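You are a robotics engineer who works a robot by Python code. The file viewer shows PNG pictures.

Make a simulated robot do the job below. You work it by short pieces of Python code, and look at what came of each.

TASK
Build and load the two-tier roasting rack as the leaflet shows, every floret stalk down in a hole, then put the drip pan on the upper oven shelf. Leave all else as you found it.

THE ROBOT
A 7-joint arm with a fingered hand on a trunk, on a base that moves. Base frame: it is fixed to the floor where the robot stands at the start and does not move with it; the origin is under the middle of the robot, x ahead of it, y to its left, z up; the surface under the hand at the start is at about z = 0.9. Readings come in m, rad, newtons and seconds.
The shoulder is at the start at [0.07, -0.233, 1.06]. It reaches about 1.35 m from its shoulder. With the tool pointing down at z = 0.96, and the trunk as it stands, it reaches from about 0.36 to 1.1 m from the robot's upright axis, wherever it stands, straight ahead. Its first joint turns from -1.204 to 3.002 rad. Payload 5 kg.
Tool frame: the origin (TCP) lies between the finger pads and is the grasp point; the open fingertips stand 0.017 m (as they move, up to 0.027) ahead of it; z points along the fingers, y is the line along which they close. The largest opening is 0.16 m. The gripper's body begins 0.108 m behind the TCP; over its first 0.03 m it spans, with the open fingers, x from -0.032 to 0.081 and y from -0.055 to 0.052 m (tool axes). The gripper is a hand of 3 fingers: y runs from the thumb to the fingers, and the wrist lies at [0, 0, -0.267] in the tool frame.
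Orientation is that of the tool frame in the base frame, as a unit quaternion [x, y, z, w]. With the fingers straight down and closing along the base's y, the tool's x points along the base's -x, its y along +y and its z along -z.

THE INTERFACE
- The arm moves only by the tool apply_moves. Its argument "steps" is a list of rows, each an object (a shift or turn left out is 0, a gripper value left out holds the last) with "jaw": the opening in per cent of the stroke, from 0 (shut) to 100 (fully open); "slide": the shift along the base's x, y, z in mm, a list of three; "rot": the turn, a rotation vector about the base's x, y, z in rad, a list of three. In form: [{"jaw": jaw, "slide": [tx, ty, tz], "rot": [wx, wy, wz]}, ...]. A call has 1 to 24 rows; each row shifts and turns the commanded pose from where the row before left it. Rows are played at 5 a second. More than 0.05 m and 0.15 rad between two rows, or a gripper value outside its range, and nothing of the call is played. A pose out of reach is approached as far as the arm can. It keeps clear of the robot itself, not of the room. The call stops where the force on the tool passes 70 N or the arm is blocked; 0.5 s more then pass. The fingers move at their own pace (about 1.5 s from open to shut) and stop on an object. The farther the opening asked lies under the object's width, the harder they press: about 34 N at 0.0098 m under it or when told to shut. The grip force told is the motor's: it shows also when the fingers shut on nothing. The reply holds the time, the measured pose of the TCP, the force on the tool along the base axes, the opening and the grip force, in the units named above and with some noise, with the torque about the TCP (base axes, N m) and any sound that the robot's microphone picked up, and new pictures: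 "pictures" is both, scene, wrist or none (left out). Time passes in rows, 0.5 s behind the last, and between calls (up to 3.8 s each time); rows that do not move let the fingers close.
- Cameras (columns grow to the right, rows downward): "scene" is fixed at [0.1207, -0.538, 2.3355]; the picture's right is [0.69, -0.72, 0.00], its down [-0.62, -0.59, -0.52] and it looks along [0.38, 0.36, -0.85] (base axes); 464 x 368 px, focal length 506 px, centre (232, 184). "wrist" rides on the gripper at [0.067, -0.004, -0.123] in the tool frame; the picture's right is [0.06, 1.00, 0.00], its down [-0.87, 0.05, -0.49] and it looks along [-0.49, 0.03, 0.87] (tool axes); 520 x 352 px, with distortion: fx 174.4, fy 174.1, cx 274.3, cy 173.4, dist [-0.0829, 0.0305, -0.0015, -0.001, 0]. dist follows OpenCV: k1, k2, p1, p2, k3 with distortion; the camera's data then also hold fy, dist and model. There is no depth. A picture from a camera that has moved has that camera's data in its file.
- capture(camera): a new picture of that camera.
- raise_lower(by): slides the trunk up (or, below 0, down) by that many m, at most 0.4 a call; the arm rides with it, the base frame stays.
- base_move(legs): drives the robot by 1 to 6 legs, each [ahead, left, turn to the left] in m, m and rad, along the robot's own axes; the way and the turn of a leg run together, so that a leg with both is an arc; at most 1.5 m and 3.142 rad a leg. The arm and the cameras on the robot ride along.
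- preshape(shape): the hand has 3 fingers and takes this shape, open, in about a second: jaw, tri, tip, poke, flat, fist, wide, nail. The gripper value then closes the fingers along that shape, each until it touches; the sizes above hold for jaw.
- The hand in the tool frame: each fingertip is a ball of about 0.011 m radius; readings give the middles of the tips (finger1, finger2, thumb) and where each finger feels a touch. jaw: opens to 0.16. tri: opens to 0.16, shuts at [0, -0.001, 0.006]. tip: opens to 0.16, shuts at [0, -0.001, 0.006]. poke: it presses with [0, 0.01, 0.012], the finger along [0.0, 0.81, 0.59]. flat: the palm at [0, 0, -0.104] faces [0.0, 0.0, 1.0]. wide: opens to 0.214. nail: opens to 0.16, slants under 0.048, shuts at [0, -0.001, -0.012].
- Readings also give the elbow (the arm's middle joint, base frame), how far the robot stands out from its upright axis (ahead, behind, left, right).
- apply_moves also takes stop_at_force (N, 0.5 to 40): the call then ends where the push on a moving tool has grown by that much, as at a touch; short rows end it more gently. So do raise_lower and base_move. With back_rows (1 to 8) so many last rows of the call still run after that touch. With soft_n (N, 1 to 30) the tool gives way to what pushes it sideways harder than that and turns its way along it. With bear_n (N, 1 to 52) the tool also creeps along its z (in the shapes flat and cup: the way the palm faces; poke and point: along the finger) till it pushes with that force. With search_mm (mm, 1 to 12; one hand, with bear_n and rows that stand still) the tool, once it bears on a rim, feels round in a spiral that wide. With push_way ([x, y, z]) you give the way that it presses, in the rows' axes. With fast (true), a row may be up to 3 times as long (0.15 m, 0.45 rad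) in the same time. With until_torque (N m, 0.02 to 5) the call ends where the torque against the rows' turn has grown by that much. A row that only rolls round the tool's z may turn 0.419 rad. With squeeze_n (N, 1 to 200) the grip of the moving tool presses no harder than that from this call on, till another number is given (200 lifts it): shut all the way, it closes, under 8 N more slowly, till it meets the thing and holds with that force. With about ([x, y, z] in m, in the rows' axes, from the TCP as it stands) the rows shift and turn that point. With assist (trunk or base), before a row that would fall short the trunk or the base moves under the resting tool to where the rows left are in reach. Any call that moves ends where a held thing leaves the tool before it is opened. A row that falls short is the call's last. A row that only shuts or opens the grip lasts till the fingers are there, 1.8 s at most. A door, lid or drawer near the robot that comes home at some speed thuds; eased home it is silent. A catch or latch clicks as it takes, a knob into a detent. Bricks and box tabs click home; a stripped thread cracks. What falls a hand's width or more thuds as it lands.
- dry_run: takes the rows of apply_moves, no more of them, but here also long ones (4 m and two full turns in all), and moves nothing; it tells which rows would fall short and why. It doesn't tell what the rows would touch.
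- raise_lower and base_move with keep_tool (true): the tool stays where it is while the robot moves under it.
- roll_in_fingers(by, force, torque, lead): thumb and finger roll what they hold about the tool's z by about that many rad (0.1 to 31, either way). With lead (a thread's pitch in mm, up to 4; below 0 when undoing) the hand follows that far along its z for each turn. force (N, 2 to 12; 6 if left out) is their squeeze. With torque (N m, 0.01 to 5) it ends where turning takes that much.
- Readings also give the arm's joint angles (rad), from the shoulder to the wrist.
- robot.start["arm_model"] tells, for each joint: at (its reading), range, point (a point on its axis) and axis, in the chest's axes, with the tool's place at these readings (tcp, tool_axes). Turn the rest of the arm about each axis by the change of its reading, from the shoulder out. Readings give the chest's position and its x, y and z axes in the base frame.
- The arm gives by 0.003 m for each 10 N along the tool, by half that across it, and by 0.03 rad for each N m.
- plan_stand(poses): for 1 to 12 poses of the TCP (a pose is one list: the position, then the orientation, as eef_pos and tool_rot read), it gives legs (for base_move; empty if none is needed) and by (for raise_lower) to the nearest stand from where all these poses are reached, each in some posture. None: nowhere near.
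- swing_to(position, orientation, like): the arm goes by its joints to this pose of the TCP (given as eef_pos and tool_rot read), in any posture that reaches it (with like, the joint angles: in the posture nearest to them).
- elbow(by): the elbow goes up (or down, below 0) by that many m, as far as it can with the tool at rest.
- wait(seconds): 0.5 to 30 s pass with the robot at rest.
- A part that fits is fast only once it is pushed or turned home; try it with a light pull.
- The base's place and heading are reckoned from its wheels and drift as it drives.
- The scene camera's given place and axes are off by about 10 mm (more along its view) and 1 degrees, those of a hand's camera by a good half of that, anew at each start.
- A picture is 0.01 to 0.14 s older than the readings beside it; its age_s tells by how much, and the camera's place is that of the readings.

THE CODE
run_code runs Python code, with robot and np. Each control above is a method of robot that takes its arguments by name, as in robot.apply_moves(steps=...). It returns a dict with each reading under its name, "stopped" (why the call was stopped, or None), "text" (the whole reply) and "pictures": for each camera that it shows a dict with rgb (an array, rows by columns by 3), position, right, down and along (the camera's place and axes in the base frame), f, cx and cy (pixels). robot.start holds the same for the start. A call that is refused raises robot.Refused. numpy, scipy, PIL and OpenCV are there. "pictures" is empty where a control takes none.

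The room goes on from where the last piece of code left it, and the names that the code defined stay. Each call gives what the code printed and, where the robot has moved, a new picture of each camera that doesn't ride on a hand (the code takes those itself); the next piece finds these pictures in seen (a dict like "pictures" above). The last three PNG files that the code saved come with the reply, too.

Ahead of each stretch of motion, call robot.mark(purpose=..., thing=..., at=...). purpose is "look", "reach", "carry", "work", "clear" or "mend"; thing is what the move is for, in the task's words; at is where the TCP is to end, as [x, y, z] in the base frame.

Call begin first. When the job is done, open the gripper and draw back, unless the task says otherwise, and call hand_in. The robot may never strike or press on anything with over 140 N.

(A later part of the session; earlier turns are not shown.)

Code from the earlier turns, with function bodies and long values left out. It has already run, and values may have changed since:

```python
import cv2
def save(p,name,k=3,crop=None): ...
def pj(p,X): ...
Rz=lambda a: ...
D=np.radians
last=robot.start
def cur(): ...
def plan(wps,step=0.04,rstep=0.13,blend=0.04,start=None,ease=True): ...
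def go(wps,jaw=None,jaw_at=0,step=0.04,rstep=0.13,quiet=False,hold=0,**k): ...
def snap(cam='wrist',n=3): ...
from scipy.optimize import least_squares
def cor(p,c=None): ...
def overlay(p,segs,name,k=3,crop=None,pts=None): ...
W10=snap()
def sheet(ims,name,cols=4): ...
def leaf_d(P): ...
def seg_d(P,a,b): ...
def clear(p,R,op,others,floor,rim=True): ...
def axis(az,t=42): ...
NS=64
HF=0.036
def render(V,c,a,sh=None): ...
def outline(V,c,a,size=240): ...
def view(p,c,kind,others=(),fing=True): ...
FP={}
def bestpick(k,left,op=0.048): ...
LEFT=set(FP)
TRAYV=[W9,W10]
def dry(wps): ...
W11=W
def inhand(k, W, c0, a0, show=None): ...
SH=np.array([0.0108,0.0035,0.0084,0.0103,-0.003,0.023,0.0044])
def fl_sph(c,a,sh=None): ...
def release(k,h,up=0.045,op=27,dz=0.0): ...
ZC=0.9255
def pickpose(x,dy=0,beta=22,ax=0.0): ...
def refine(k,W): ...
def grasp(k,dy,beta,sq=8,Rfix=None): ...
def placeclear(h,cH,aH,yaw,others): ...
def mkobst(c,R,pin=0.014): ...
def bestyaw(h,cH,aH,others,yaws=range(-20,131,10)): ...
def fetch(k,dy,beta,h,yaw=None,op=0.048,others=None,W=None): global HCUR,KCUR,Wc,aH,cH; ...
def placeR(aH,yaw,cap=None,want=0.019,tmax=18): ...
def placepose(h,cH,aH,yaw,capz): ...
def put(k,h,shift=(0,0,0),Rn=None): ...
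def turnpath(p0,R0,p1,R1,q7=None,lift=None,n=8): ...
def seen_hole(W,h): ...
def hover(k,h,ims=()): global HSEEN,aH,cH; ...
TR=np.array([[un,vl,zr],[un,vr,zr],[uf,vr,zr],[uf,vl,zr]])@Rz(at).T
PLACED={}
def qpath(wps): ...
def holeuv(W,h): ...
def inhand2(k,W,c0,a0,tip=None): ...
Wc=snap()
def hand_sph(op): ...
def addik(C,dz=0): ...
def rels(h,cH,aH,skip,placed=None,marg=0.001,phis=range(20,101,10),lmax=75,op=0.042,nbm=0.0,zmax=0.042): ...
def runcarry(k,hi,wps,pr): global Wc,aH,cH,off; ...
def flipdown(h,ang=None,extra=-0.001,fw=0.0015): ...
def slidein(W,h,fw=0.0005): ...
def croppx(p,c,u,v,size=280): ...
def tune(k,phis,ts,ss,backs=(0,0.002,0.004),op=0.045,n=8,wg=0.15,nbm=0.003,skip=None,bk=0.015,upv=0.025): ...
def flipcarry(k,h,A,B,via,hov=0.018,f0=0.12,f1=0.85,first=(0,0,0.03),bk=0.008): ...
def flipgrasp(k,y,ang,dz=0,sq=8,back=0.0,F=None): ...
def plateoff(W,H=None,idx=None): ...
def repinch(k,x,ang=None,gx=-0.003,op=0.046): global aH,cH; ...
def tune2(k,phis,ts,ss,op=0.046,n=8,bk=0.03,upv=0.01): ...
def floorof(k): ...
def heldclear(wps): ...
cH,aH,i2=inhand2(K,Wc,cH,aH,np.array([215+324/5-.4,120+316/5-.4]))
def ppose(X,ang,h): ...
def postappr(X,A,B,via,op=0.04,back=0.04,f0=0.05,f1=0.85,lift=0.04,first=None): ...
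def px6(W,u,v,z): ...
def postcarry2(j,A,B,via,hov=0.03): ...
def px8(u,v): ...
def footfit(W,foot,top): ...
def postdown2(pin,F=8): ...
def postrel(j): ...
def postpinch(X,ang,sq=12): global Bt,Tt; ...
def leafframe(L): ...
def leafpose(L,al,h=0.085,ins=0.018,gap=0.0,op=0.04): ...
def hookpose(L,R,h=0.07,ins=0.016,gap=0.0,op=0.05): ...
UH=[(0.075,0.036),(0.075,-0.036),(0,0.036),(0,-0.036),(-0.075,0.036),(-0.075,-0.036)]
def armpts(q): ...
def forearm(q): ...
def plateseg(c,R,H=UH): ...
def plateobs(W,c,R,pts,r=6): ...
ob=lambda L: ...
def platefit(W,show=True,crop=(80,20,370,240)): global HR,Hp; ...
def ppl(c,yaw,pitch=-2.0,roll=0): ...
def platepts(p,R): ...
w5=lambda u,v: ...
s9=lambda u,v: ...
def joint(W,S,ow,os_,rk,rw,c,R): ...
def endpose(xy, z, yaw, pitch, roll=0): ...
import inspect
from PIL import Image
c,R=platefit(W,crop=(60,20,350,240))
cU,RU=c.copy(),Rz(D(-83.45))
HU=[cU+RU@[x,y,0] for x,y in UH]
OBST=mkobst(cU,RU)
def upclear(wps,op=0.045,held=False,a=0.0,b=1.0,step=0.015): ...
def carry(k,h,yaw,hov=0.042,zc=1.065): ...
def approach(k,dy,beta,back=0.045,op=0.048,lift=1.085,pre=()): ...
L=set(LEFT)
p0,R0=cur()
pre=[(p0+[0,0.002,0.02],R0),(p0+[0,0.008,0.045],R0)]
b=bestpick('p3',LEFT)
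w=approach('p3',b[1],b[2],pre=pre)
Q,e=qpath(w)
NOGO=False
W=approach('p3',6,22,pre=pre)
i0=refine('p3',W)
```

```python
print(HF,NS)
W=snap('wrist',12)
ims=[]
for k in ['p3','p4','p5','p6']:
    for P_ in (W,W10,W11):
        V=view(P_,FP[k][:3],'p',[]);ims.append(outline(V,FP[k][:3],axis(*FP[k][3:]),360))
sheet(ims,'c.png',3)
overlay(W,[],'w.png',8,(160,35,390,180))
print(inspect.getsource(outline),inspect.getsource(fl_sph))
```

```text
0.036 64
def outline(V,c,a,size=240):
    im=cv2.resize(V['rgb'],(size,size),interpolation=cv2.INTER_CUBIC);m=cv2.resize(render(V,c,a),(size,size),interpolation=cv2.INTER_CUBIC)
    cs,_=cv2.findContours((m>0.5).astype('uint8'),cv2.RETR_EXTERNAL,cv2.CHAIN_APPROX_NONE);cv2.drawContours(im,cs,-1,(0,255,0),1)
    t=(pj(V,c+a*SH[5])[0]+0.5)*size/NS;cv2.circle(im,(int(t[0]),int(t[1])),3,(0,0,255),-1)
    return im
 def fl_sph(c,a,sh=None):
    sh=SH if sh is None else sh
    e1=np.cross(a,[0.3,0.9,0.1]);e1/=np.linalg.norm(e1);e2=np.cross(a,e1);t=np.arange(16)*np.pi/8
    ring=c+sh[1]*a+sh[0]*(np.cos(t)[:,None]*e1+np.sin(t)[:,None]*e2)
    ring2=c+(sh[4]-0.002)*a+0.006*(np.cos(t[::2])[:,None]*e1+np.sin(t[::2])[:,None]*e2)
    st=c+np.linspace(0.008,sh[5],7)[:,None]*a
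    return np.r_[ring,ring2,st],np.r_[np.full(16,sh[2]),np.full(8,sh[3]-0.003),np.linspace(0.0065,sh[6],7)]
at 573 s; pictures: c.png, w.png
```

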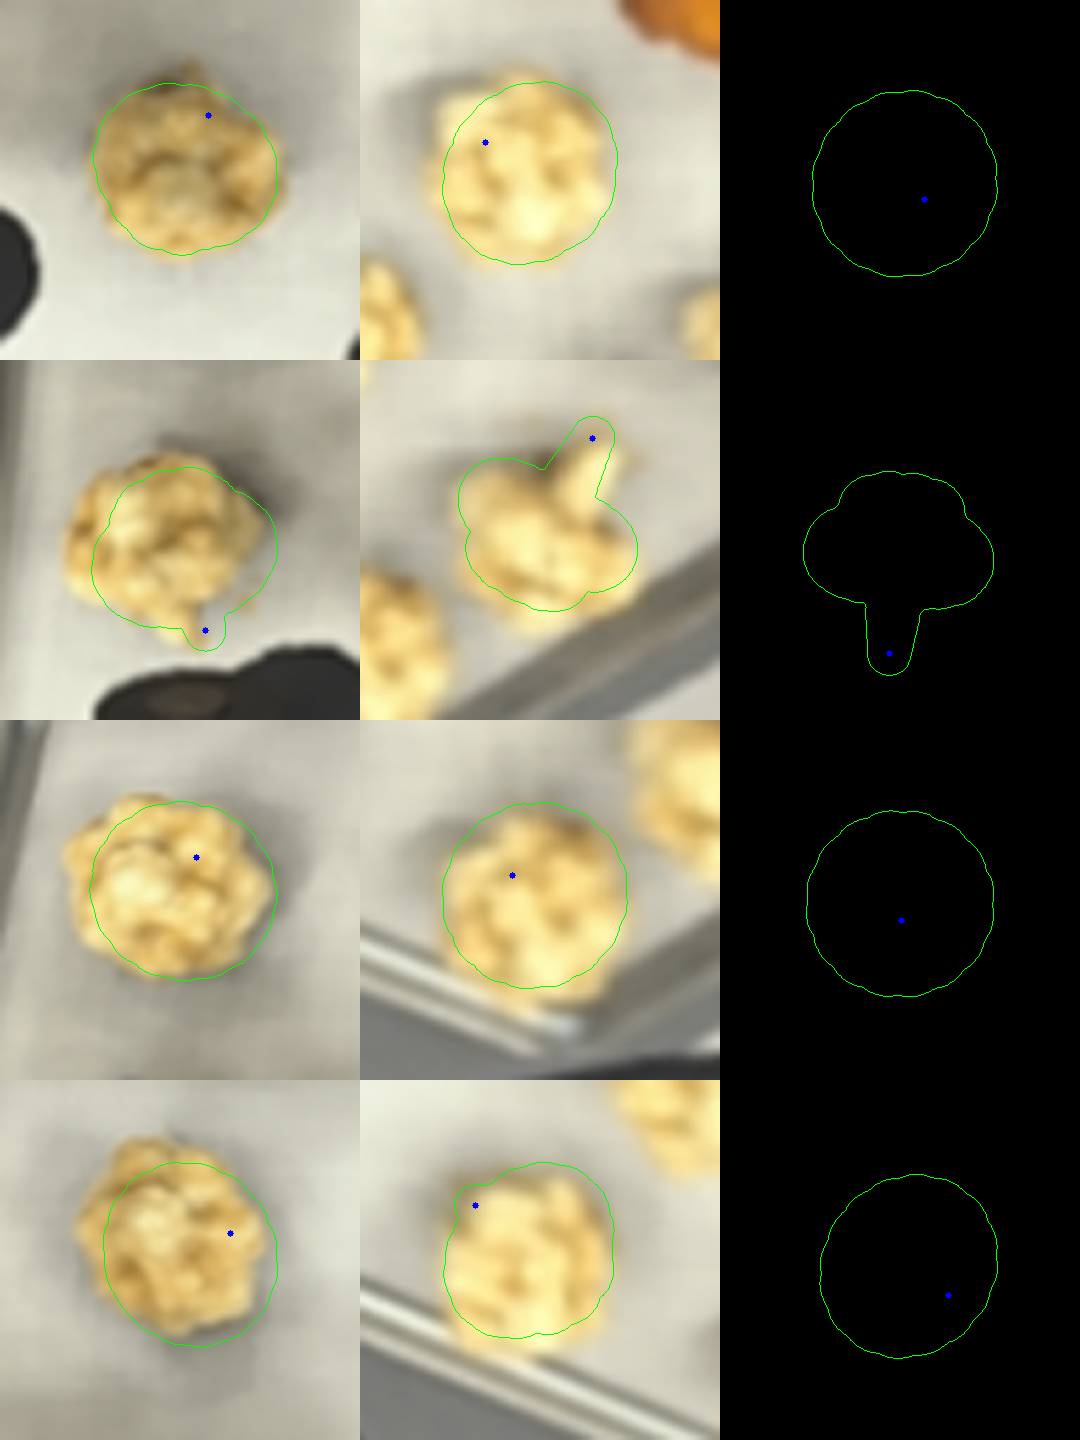

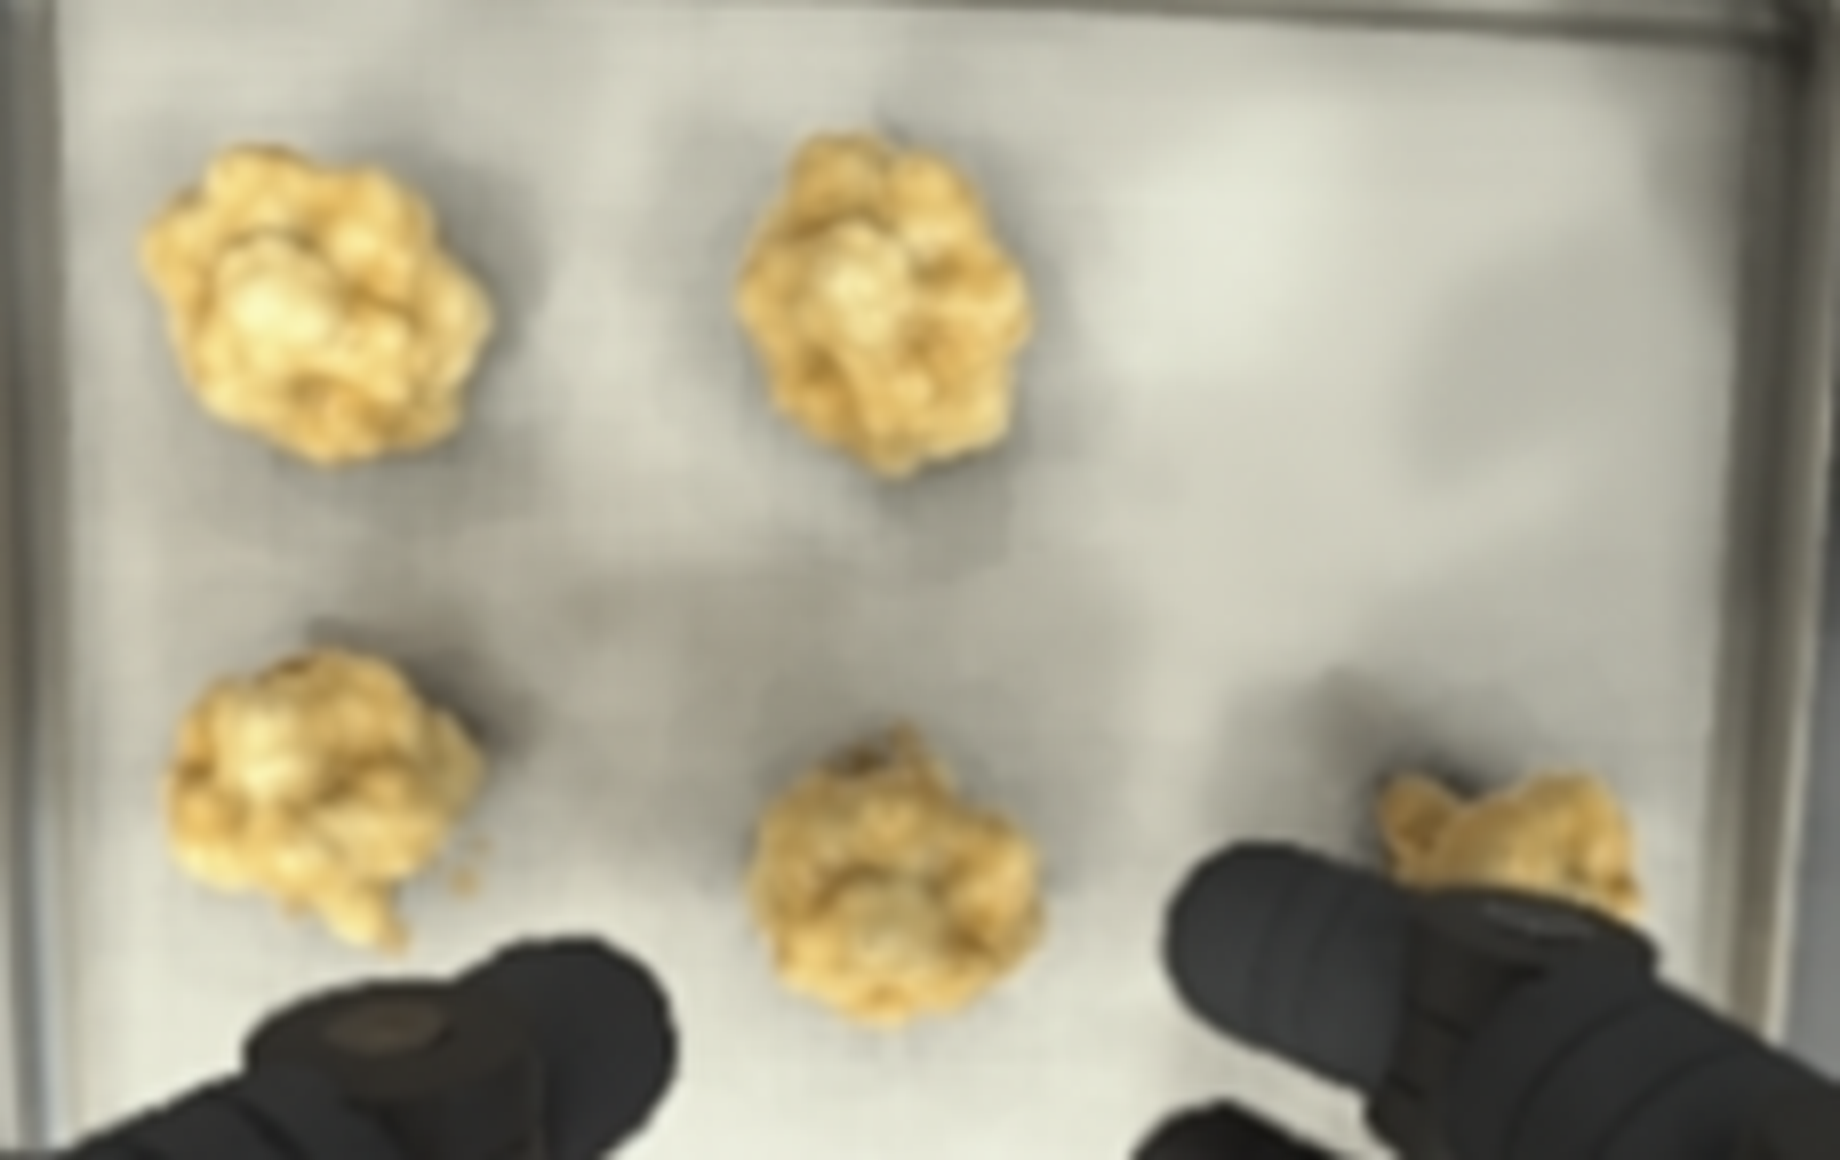

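```python
def fitp(k,W,crown=None,tip=None,cd=0.010,extra=(),x0=None):
    x0=FP[k] if x0 is None else x0
    oth=[FP[j][:3] for j in LEFT if j!=k];Vs=[(view(W,x0[:3],'p',oth),1.5)]+[(view(P_,x0[:3],'p',oth),w_) for P_,w_ in extra];pc=cor(W)
    def r(x):
        a=axis(x[3],x[4]);o=[(wt*V['w']*(render(V,x[:3],a)-V['m'])).ravel() for V,wt in Vs]+[[(x[2]-ZC)/0.001*4,(x[4]-47)/4*4]]
        if crown is not None:o.append(4*(pj(pc,x[:3]-cd*a)[0]-crown))
        if tip is not None:o.append(5*(pj(pc,x[:3]+0.025*a)[0]-tip))
        return np.concatenate(o)
    f=least_squares(r,x0,x_scale=[1e-3]*3+[5,5],max_nfev=25);x=f.x;print(k,x0,'->',x,round(f.cost,1),np.round(f.fun[-4:],1))
    V=view(W,x[:3],'p',oth);im=outline(V,x[:3],axis(x[3],x[4]),360);t=(pj(V,x[:3]-cd*axis(x[3],x[4]))[0]+0.5)*360/NS;cv2.circle(im,(int(t[0]),int(t[1])),3,(255,0,0),-1)
    return x,im
z8=lambda u,v:(np.array([u,v])+0.5)/8-0.5+[160,35]
ims=[]
for k,cr,tp in [('p3',(890,930),(905,745)),('p4',(262,750),(380,925)),('p5',(280,300),None),('p6',(855,285),None)]:
    x,im=fitp(k,W,z8(*cr),None if tp is None else z8(*tp));ims.append(im);FP[k]=x
sheet(ims,'c.png',2)
```

```text
p3 [  0.7701   0.5377   0.9262 -10.6383  43.1443] -> [ 0.773   0.5372  0.9256  7.4982 50.8336] 185.8 [-1.2  6.5 -0.5  5.1]
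p4 [   0.77      0.6094    0.9268 -163.5182   50.7722] -> [   0.7678    0.6169    0.9255 -154.5931   44.9135] 210.6 [ 1.2 -8.9  0.9 -1.6]
p5 [ 0.8277  0.6225  0.9236 23.8424 47.3691] -> [ 0.8299  0.6282  0.9256 16.6151 35.7054] 230.3 [  0.3 -11.3   1.6  10. ]
p6 [  0.8404   0.5517   0.9259 -29.2442  47.1822] -> [  0.8465   0.5558   0.9255 -39.848   36.5735] 200.4 [  0.2 -10.4  -7.8   7.1]
at 573 s; pictures: c.png
```

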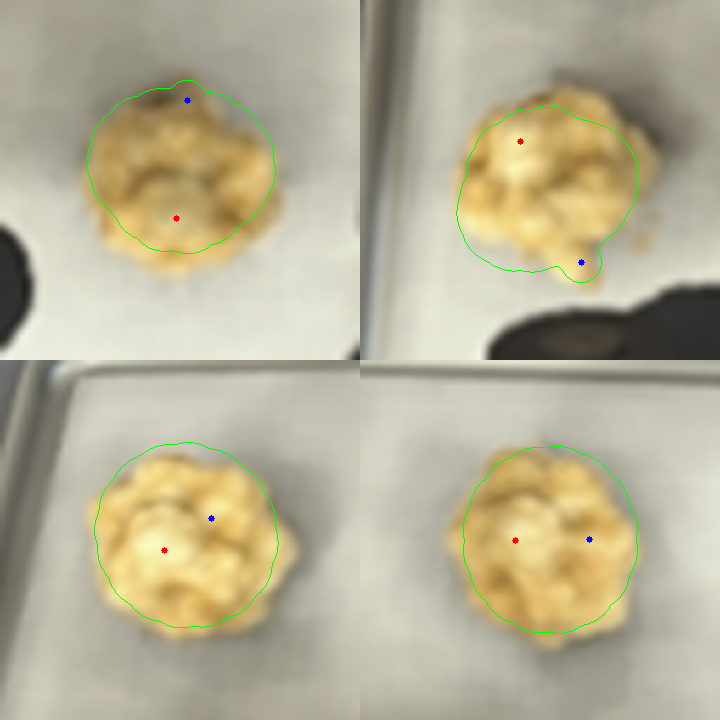

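```python
def fitp(k,W,az=None,saz=5,extra=()):
    x0=FP[k].copy()
    if az is not None:x0[3]=az
    oth=[FP[j][:3] for j in LEFT if j!=k];Vs=[(view(W,x0[:3],'p',oth),1.5)]+[(view(P_,x0[:3],'p',oth),w_) for P_,w_ in extra]
    def r(x):
        a=axis(x[3],x[4]);return np.concatenate([(wt*V['w']*(render(V,x[:3],a)-V['m'])).ravel() for V,wt in Vs]+[[(x[2]-ZC)/0.001*4,(x[4]-47)/4*4,(x[3]-x0[3])/saz*4]])
    f=least_squares(r,x0,x_scale=[1e-3]*3+[5,5],max_nfev=25);x=f.x;print(k,FP[k],'->',x,round(f.cost,1))
    return x,outline(view(W,x[:3],'p',oth),x[:3],axis(x[3],x[4]),360)
ims=[]
for k,az,s_ in [('p3',5,2),('p4',-158,4),('p5',20,8),('p6',-32,8)]:
    x,im=fitp(k,W,az,s_);ims.append(im);FP[k]=x
WP3=W
print(bestpick('p3',LEFT))
k='p3';Wa,c0,a0=grasp(k,5,22);LEFT.discard(k);KCUR=k
cH,aH,i1=inhand(k,Wa,c0,a0);sheet(ims+[i1],'c.png',3)
```

```text
p3 [ 0.773   0.5372  0.9256  7.4982 50.8336] -> [ 0.7699  0.537   0.9257  4.7916 47.1677] 54.7
p4 [   0.7678    0.6169    0.9255 -154.5931   44.9135] -> [   0.7715    0.6159    0.9257 -160.1087   48.0294] 67.1
p5 [ 0.8299  0.6282  0.9256 16.6151 35.7054] -> [ 0.8268  0.6258  0.9257 21.6295 46.5888] 45.1
p6 [  0.8465   0.5558   0.9255 -39.848   36.5735] -> [  0.8434   0.5565   0.9257 -29.7041  46.2943] 35.0
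(5.0, 0, 22, {'floor': 4, 'leaf': 142, 'nb': 7, 'rim': 62})
clear {'floor': 3, 'leaf': 140, 'nb': 9, 'rim': 62}
t 576.1 pos [0.7676, 0.5386, 0.9312] F [0.0, -1.0, -0.4] M [0.03, 0.0, 0.01] open 0.0287 grip 5.6 q [ 1.62  0.25 -2.21  1.93 -1.01 -0.55 -1.48] stopped None
  > mean force: [0.03, -0.32, 0.21]
  > touch: [[0.0108, 0.0149, 0.0052], [-0.0098, 0.016, 0.0085], [-0.0002, -0.0178, 0.0076]]
  > joints allow a turn about the tool's z of: [4.712, -1.571]
in hand: cap [ 0.0016 -0.0009  0.0053] axis [0.4559 0.1942 0.8686] tip [0.0121 0.0036 0.0253] gamma 27.7 was [-0.0002  0.0019  0.0058] [0.4199 0.0563 0.9058]
at 576 s; pictures: scene, c.png
```

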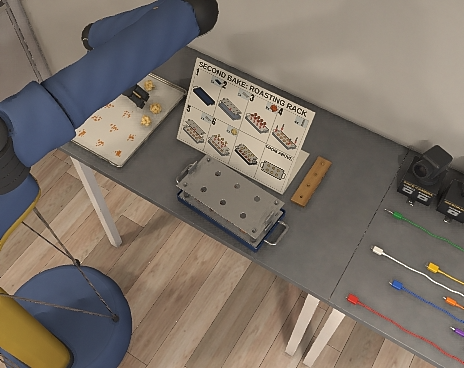

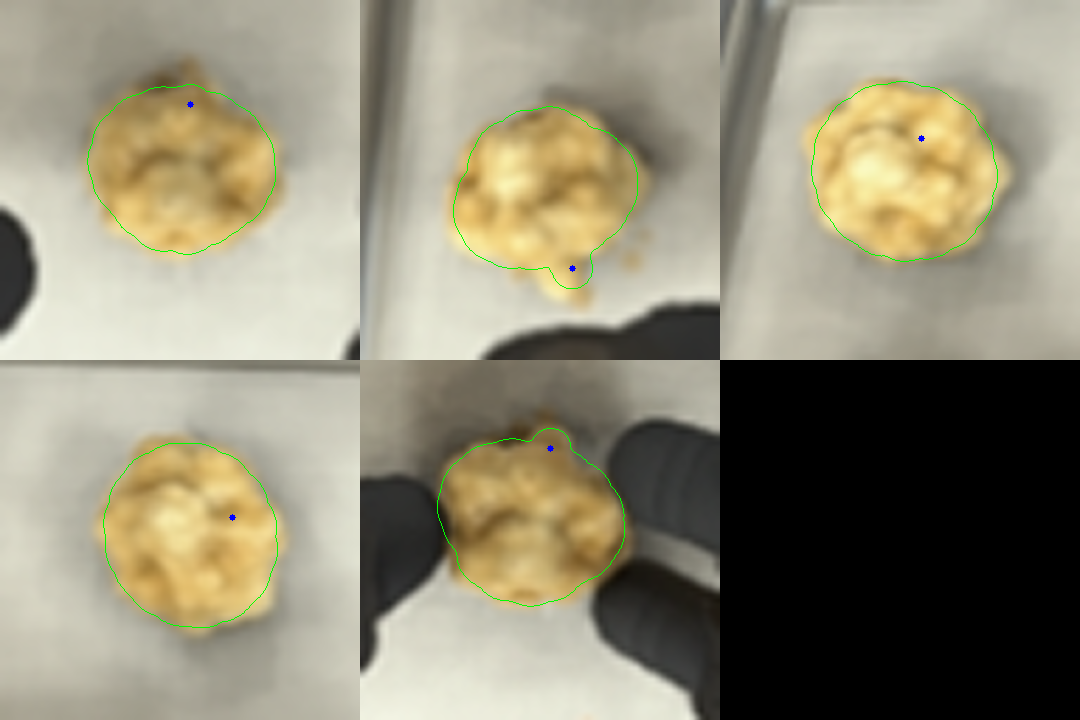

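```python
aH=(aH+a0)/np.linalg.norm(aH+a0)
def hover(k,h,ims=()):
    global cH,aH,HSEEN
    cH,aH,i2=inhand(k,Wc,cH,aH)
    pc=cor(Wc);obs=[]
    for i,X in enumerate(HU):
        if any(np.linalg.norm(X[:2]-v[:2])<0.01 for v in PLACED.values()):continue
        u=ringfit(Wc,X)
        if u is not None:obs.append((i,u))
    print('holes seen',[(i,np.round((u-HU[i])[:2]*1000,1)) for i,u in obs])
    i0=int(np.argmin([np.linalg.norm(X-h) for X in HU]));own=[u for i,u in obs if i==i0]
    HSEEN=own[0] if own else h+(np.mean([u-HU[i] for i,u in obs],0) if obs else 0)
    sheet(list(ims)+[i2],'c.png',len(ims)+1)
    ring=lambda X:[X+0.009*np.array([np.cos(t),np.sin(t),0]) for t in np.linspace(0,2*np.pi,17)]
    overlay(Wc,[[HSEEN,HSEEN+[0,0,0.04]],ring(HSEEN)]+[ring(u) for i,u in obs],'w.png',4,(130,10,420,240),pts=[Wc['tcp']+Wc['R']@(cH+aH*SH[5])])
from scipy.ndimage import map_coordinates
def ringfit(W,X,rng_=0.005):
    pc=cor(W);im=np.asarray(W['rgb'],float);t=np.arange(36)*np.pi/18;E=np.c_[np.cos(t),np.sin(t),0*t]
    uv=pj(pc,X+0.014*E)
    if not np.isfinite(uv).all() or uv.min()<3 or uv[:,0].max()>516 or uv[:,1].max()>348:return None
    def smp(P):
        u=pj(pc,P);return np.stack([map_coordinates(im[...,j],[u[:,1],u[:,0]],order=1) for j in range(3)],1)
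    best=None;g=np.arange(-rng_,rng_+1e-6,0.0005)
    for dx in g:
        for dy in g:
            c=X+[dx,dy,0];a=smp(c+0.008*E);b=smp(c+0.0105*E);b2=smp(c+0.0125*E)
            s=np.minimum(np.linalg.norm(a-b,axis=1),35).mean()-np.minimum(np.linalg.norm(b-b2,axis=1),35).mean()
            if best is None or s>best[0]:best=(s,c,b2.mean(1).min())
    return best[1] if best[0]>14 and best[2]>70 else None
h=HU[0];yaw,cc=bestyaw(h,cH,aH,[]);print(yaw,cc)
for y in range(-20,131,15):print(y,placeclear(h,cH,aH,y,[]))
```

```text
130 {'leaf': 96, 'nb': 1000, 'obs': 19}
-20 {'leaf': 109, 'nb': 1000, 'obs': 19}
-5 {'leaf': 113, 'nb': 1000, 'obs': 14}
10 {'leaf': 119, 'nb': 1000, 'obs': 13}
25 {'leaf': 123, 'nb': 1000, 'obs': 9}
40 {'leaf': 116, 'nb': 1000, 'obs': 9}
55 {'leaf': 110, 'nb': 1000, 'obs': 16}
70 {'leaf': 105, 'nb': 1000, 'obs': 26}
85 {'leaf': 100, 'nb': 1000, 'obs': 36}
100 {'leaf': 97, 'nb': 1000, 'obs': 36}
115 {'leaf': 95, 'nb': 1000, 'obs': 26}
130 {'leaf': 96, 'nb': 1000, 'obs': 19}
at 576 s; pictures: none, as the robot has not moved
```

```python
Wc=carry('p3',h,130);hover('p3',h,[i1])
```

```text
carry 0 {'plate': (15, 97), 'obs': (34, 97), 'leaf': (45, 36), 'nb': (1000, 0)}
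t 580.2 pos [0.7298, -0.0807, 1.0403] F [0.1, 0.9, -0.1] M [-0.02, 0.01, 0.0] open 0.0261 grip 5.5 q [ 1.86  1.39 -2.21  1.74 -1.29  0.36 -1.71] stopped None
  > touch: [[0.0106, 0.0158, 0.0048], [-0.0096, 0.017, 0.0093], [0.0012, -0.0166, 0.0077]]
  > joints allow a turn about the tool's z of: [4.712, -1.222]
in hand: cap [ 0.0029 -0.0016  0.0054] axis [0.5277 0.1596 0.8343] tip [0.015  0.0021 0.0245] gamma 32.3 was [ 0.0016 -0.0009  0.0053] [0.4391 0.1256 0.8896]
holes seen [(0, array([ 4., -1.]))]
at 580 s; pictures: scene, c.png, w.png
```

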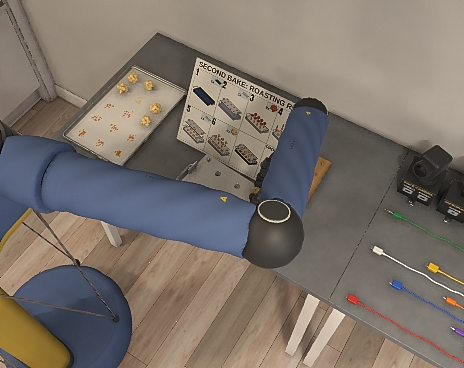

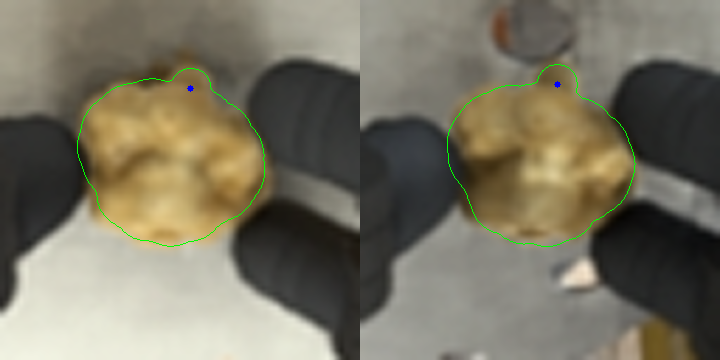

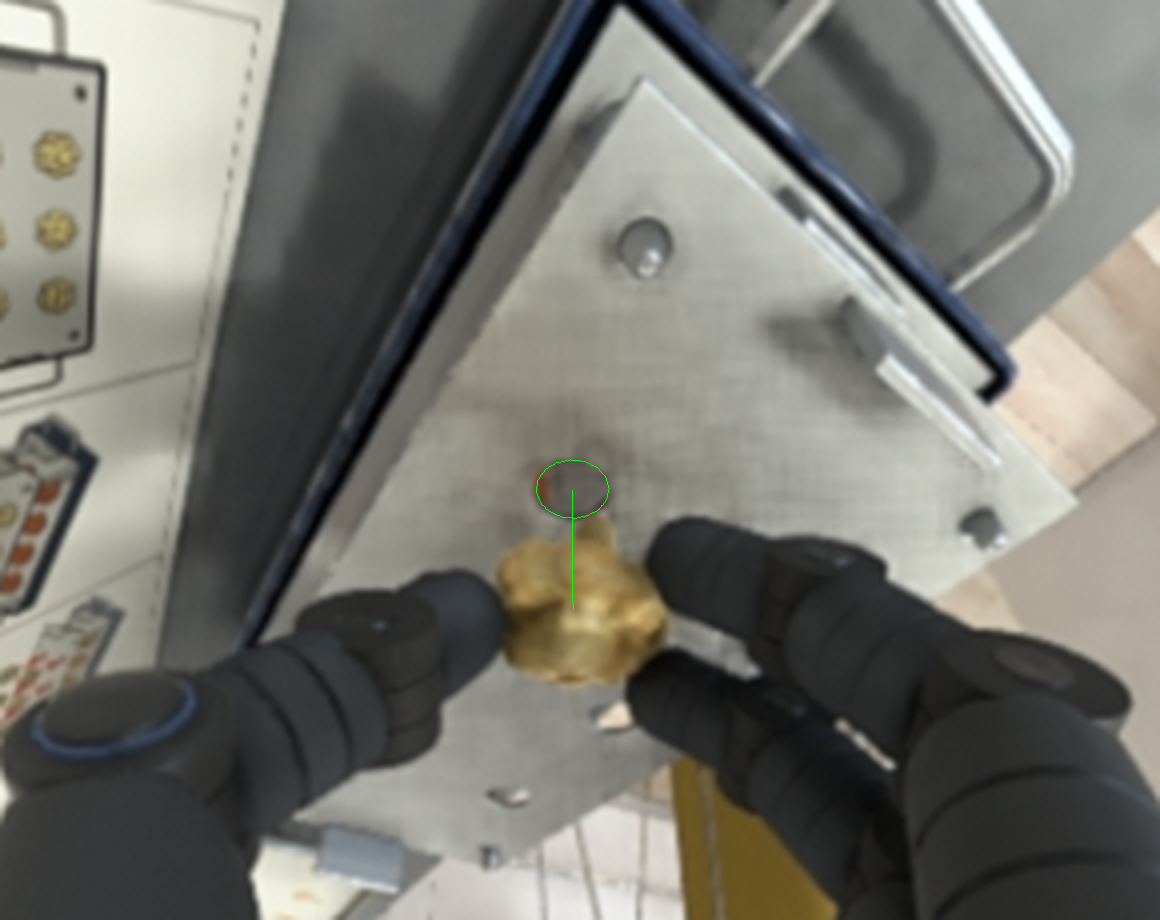

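```python
put('p3',HSEEN)
print([l for l in last['text'].split('\n') if l.startswith(('touch','sound'))])
```

```text
cap over plate 0.0188 lean 15 left [ 0.0009 -0.0013 -0.    ] F [0.1, 0.1, 0.1]
t 584.2 pos [0.7388, -0.0824, 1.0642] F [0.0, -0.3, -0.4] M [0.01, 0.0, -0.01] open 0.0432 grip 0.0 q [ 1.87  1.39 -2.17  1.74 -1.35  0.37 -1.71] stopped None
  > joints allow a turn about the tool's z of: [4.712, -1.222]
[]
at 584 s; pictures: scene, p.png
```

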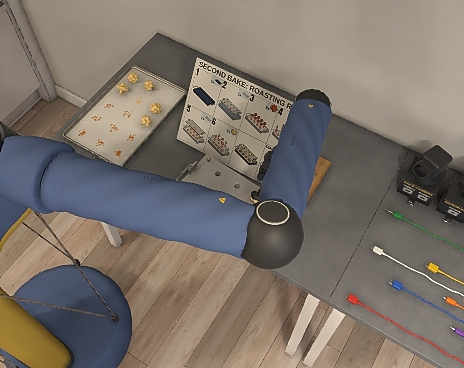

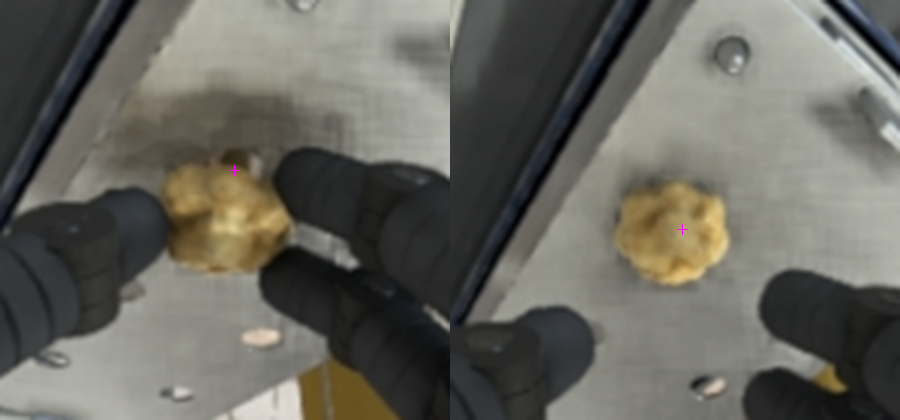

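```python
def refine(k,W):
    x,im=fitp(k,W,None,10,extra=[(WP3,0.5)] if k in('p4','p5','p6') else [(W10,0.5)])
    d=np.linalg.norm(x[:3]-FP[k][:3]);da=abs(x[3]-FP[k][3]);FP[k]=x
    if d>0.009 or da>25: sheet([im],'c.png',1);raise Exception('refine jumped')
    return im
b=bestpick('p6',LEFT);print(b)
fetch('p6',b[1],b[2],HU[1])
```

```text
(5.0, 0, 22, {'floor': 4, 'leaf': 169, 'nb': 14, 'rim': 10})
approach 0.04 {'plate': (46, 37), 'obs': (25, 33), 'leaf': (37, 56), 'nb': (26, 4)}
t 588.0 pos [0.8274, 0.567, 0.9729] F [-0.2, 0.0, 0.4] M [0.03, -0.02, -0.03] open 0.0481 grip 0.0 q [ 1.62  0.11 -2.12  1.66 -1.28 -0.28 -0.84] stopped None
  > joints allow a turn about the tool's z of: [3.84, -2.269]
p6 [  0.8434   0.5565   0.9257 -29.7041  46.2943] -> [  0.8457   0.5559   0.9256 -30.8466  46.7291] 34.9
clear {'floor': 2, 'leaf': 169, 'nb': 17, 'rim': 7}
t 590.7 pos [0.8458, 0.5571, 0.9313] F [-1.1, 1.0, 0.7] M [0.04, -0.01, -0.02] open 0.0286 grip 5.5 q [ 1.57  0.11 -2.15  1.59 -1.24 -0.32 -0.88] stopped None
  > mean force: [0.12, -0.07, 0.24]
  > touch: [[0.0102, 0.0133, 0.0057], [-0.0099, 0.0193, 0.0095], [0.0006, -0.0183, 0.0081]]
  > joints allow a turn about the tool's z of: [4.014, -2.269]
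in hand: cap [-0.0025  0.0004  0.0048] axis [0.4022 0.0717 0.9127] tip [0.0068 0.002  0.0258] gamma 23.8 was [-0.0017  0.0011  0.0055] [0.4192 0.0042 0.9079]
yaw 130 {'leaf': 154, 'nb': 14, 'obs': 11}
carry 0 {'plate': (15, 98), 'obs': (26, 98), 'leaf': (26, 36), 'nb': (30, 98)}
t 595.1 pos [0.6633, -0.0891, 1.0392] F [-0.4, 0.5, -1.3] M [0.02, 0.0, -0.01] open 0.028 grip 8.1 q [ 1.86  1.49 -2.17  1.92 -1.36  0.2  -1.63] stopped None
  > touch: [[0.0101, 0.0153, 0.0044], [-0.008, 0.0179, 0.0097], [0.002, -0.0172, 0.0081]]
  > joints allow a turn about the tool's z of: [4.538, -1.222]
in hand: cap [-0.0036  0.0025  0.0043] axis [0.5203 0.0592 0.852 ] tip [0.0083 0.0038 0.0239] gamma 31.4 was [-0.0025  0.0004  0.0048] [0.4022 0.0717 0.9127]
holes seen [(1, array([ 1.5, -1. ])), (2, array([ 2.5, -0.5]))]
at 595 s; pictures: scene, c.png, w.png
```

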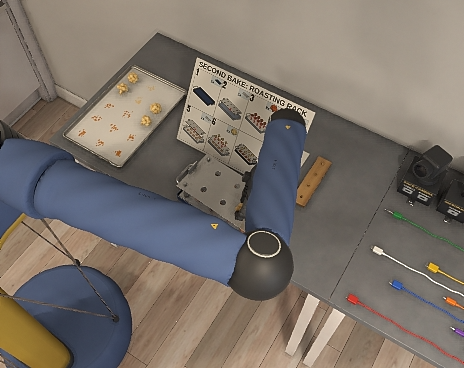

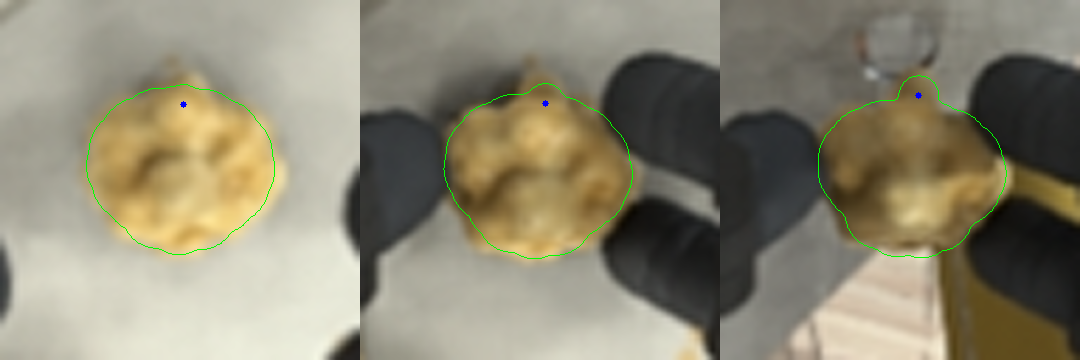

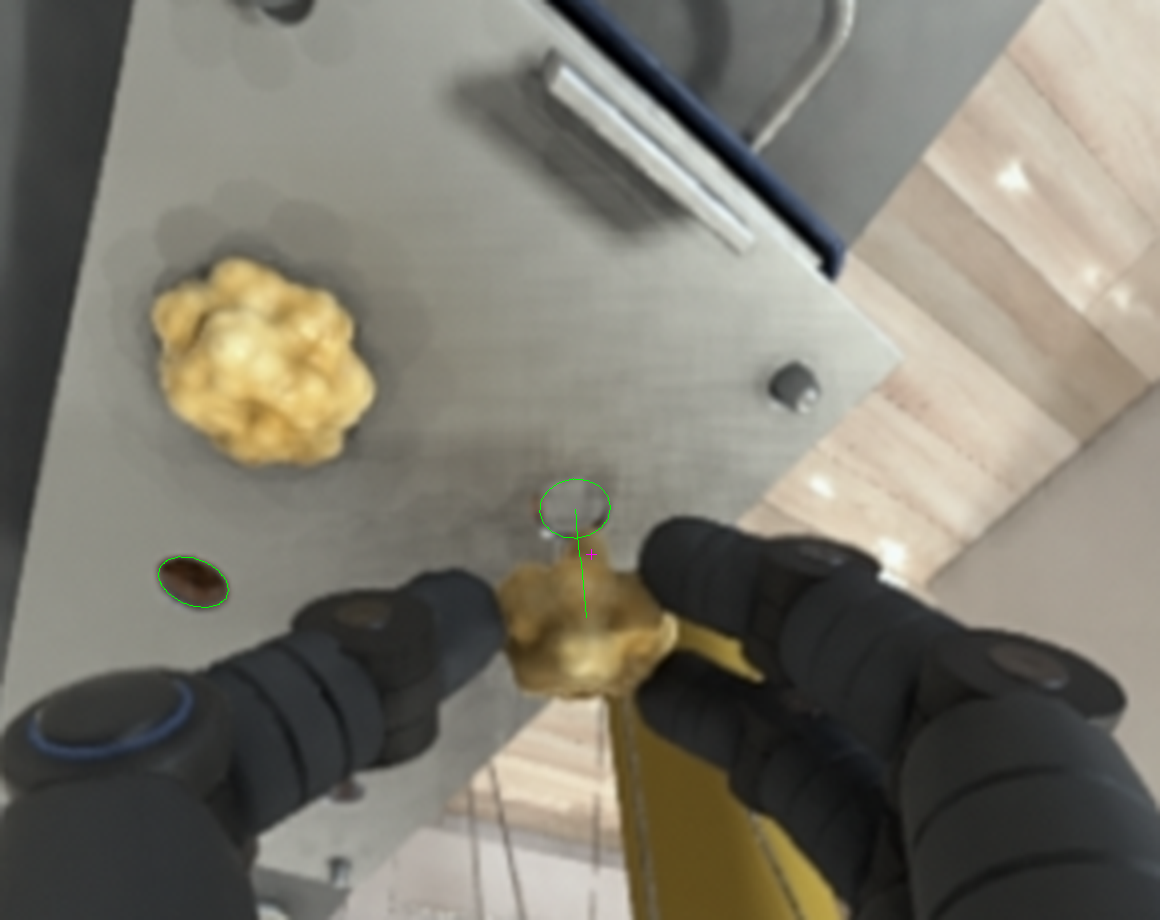

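```python
cH[0]+=0.001
put('p6',HSEEN)
for k in LEFT: print(k,bestpick(k,LEFT))
```

```text
cap over plate 0.0187 lean 17 left [-0.0021  0.0018 -0.0007] F [-0.1, -0.2, -1.1]
t 599.4 pos [0.6657, -0.0877, 1.0623] F [-0.1, -0.4, 0.5] M [0.01, -0.01, -0.01] open 0.0424 grip 0.0 q [ 1.83  1.5  -2.08  1.93 -1.43  0.21 -1.62] stopped None
  > joints allow a turn about the tool's z of: [4.538, -1.222]
p5 (3.08, 24, 22, {'floor': 4, 'leaf': 192, 'nb': 13, 'rim': 5})
p4 (0.08000000000000007, -24, 22, {'floor': 4, 'leaf': 207, 'nb': 14, 'rim': 2})
p2 (-4.1, 30, 15, {'floor': 6, 'leaf': 47, 'nb': 1, 'rim': -1})
p1 (-2.44, 18, 22, {'floor': 4, 'leaf': 30, 'nb': 0, 'rim': -1})
at 599 s; pictures: scene, p.png
```

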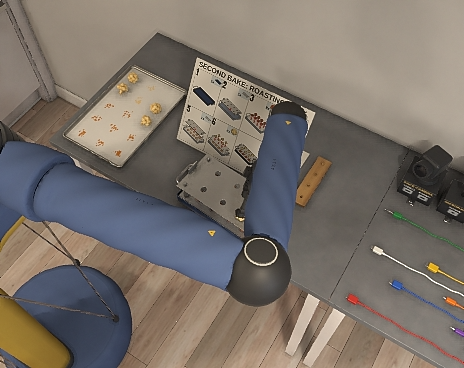

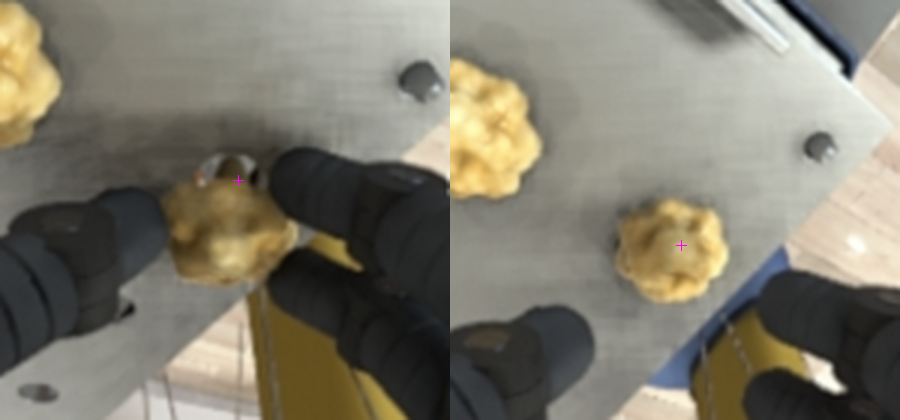

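```python
Wt=TRAYV[-1]
overlay(Wt,[[TR[i],TR[(i+1)%4]] for i in range(4)],'w.png',3,None,pts=[FP[k][:3] for k in LEFT])
overlay(WP3,[[TR[i],TR[(i+1)%4]] for i in range(4)],'w2.png',3,None,pts=[FP[k][:3] for k in LEFT])
print(TR)
for dy in range(-12,31,6):print(dy,clear(*pickpose(FP['p5'],dy,22),0.048,[FP[j][:3] for j in LEFT if j!='p5'],0.905))
```

```text
[[0.4906 0.6059 0.921 ]
 [0.5414 0.3561 0.921 ]
 [0.9162 0.4323 0.921 ]
 [0.8654 0.6822 0.921 ]]
-12 {'floor': 4, 'leaf': 222, 'nb': 24, 'rim': -1}
-6 {'floor': 4, 'leaf': 220, 'nb': 27, 'rim': -1}
0 {'floor': 4, 'leaf': 217, 'nb': 30, 'rim': 0}
6 {'floor': 4, 'leaf': 211, 'nb': 26, 'rim': 0}
12 {'floor': 4, 'leaf': 206, 'nb': 22, 'rim': 2}
18 {'floor': 4, 'leaf': 201, 'nb': 18, 'rim': 3}
24 {'floor': 4, 'leaf': 192, 'nb': 13, 'rim': 5}
30 {'floor': 4, 'leaf': 182, 'nb': 9, 'rim': 7}
at 599 s; pictures: w.png, w2.png
```

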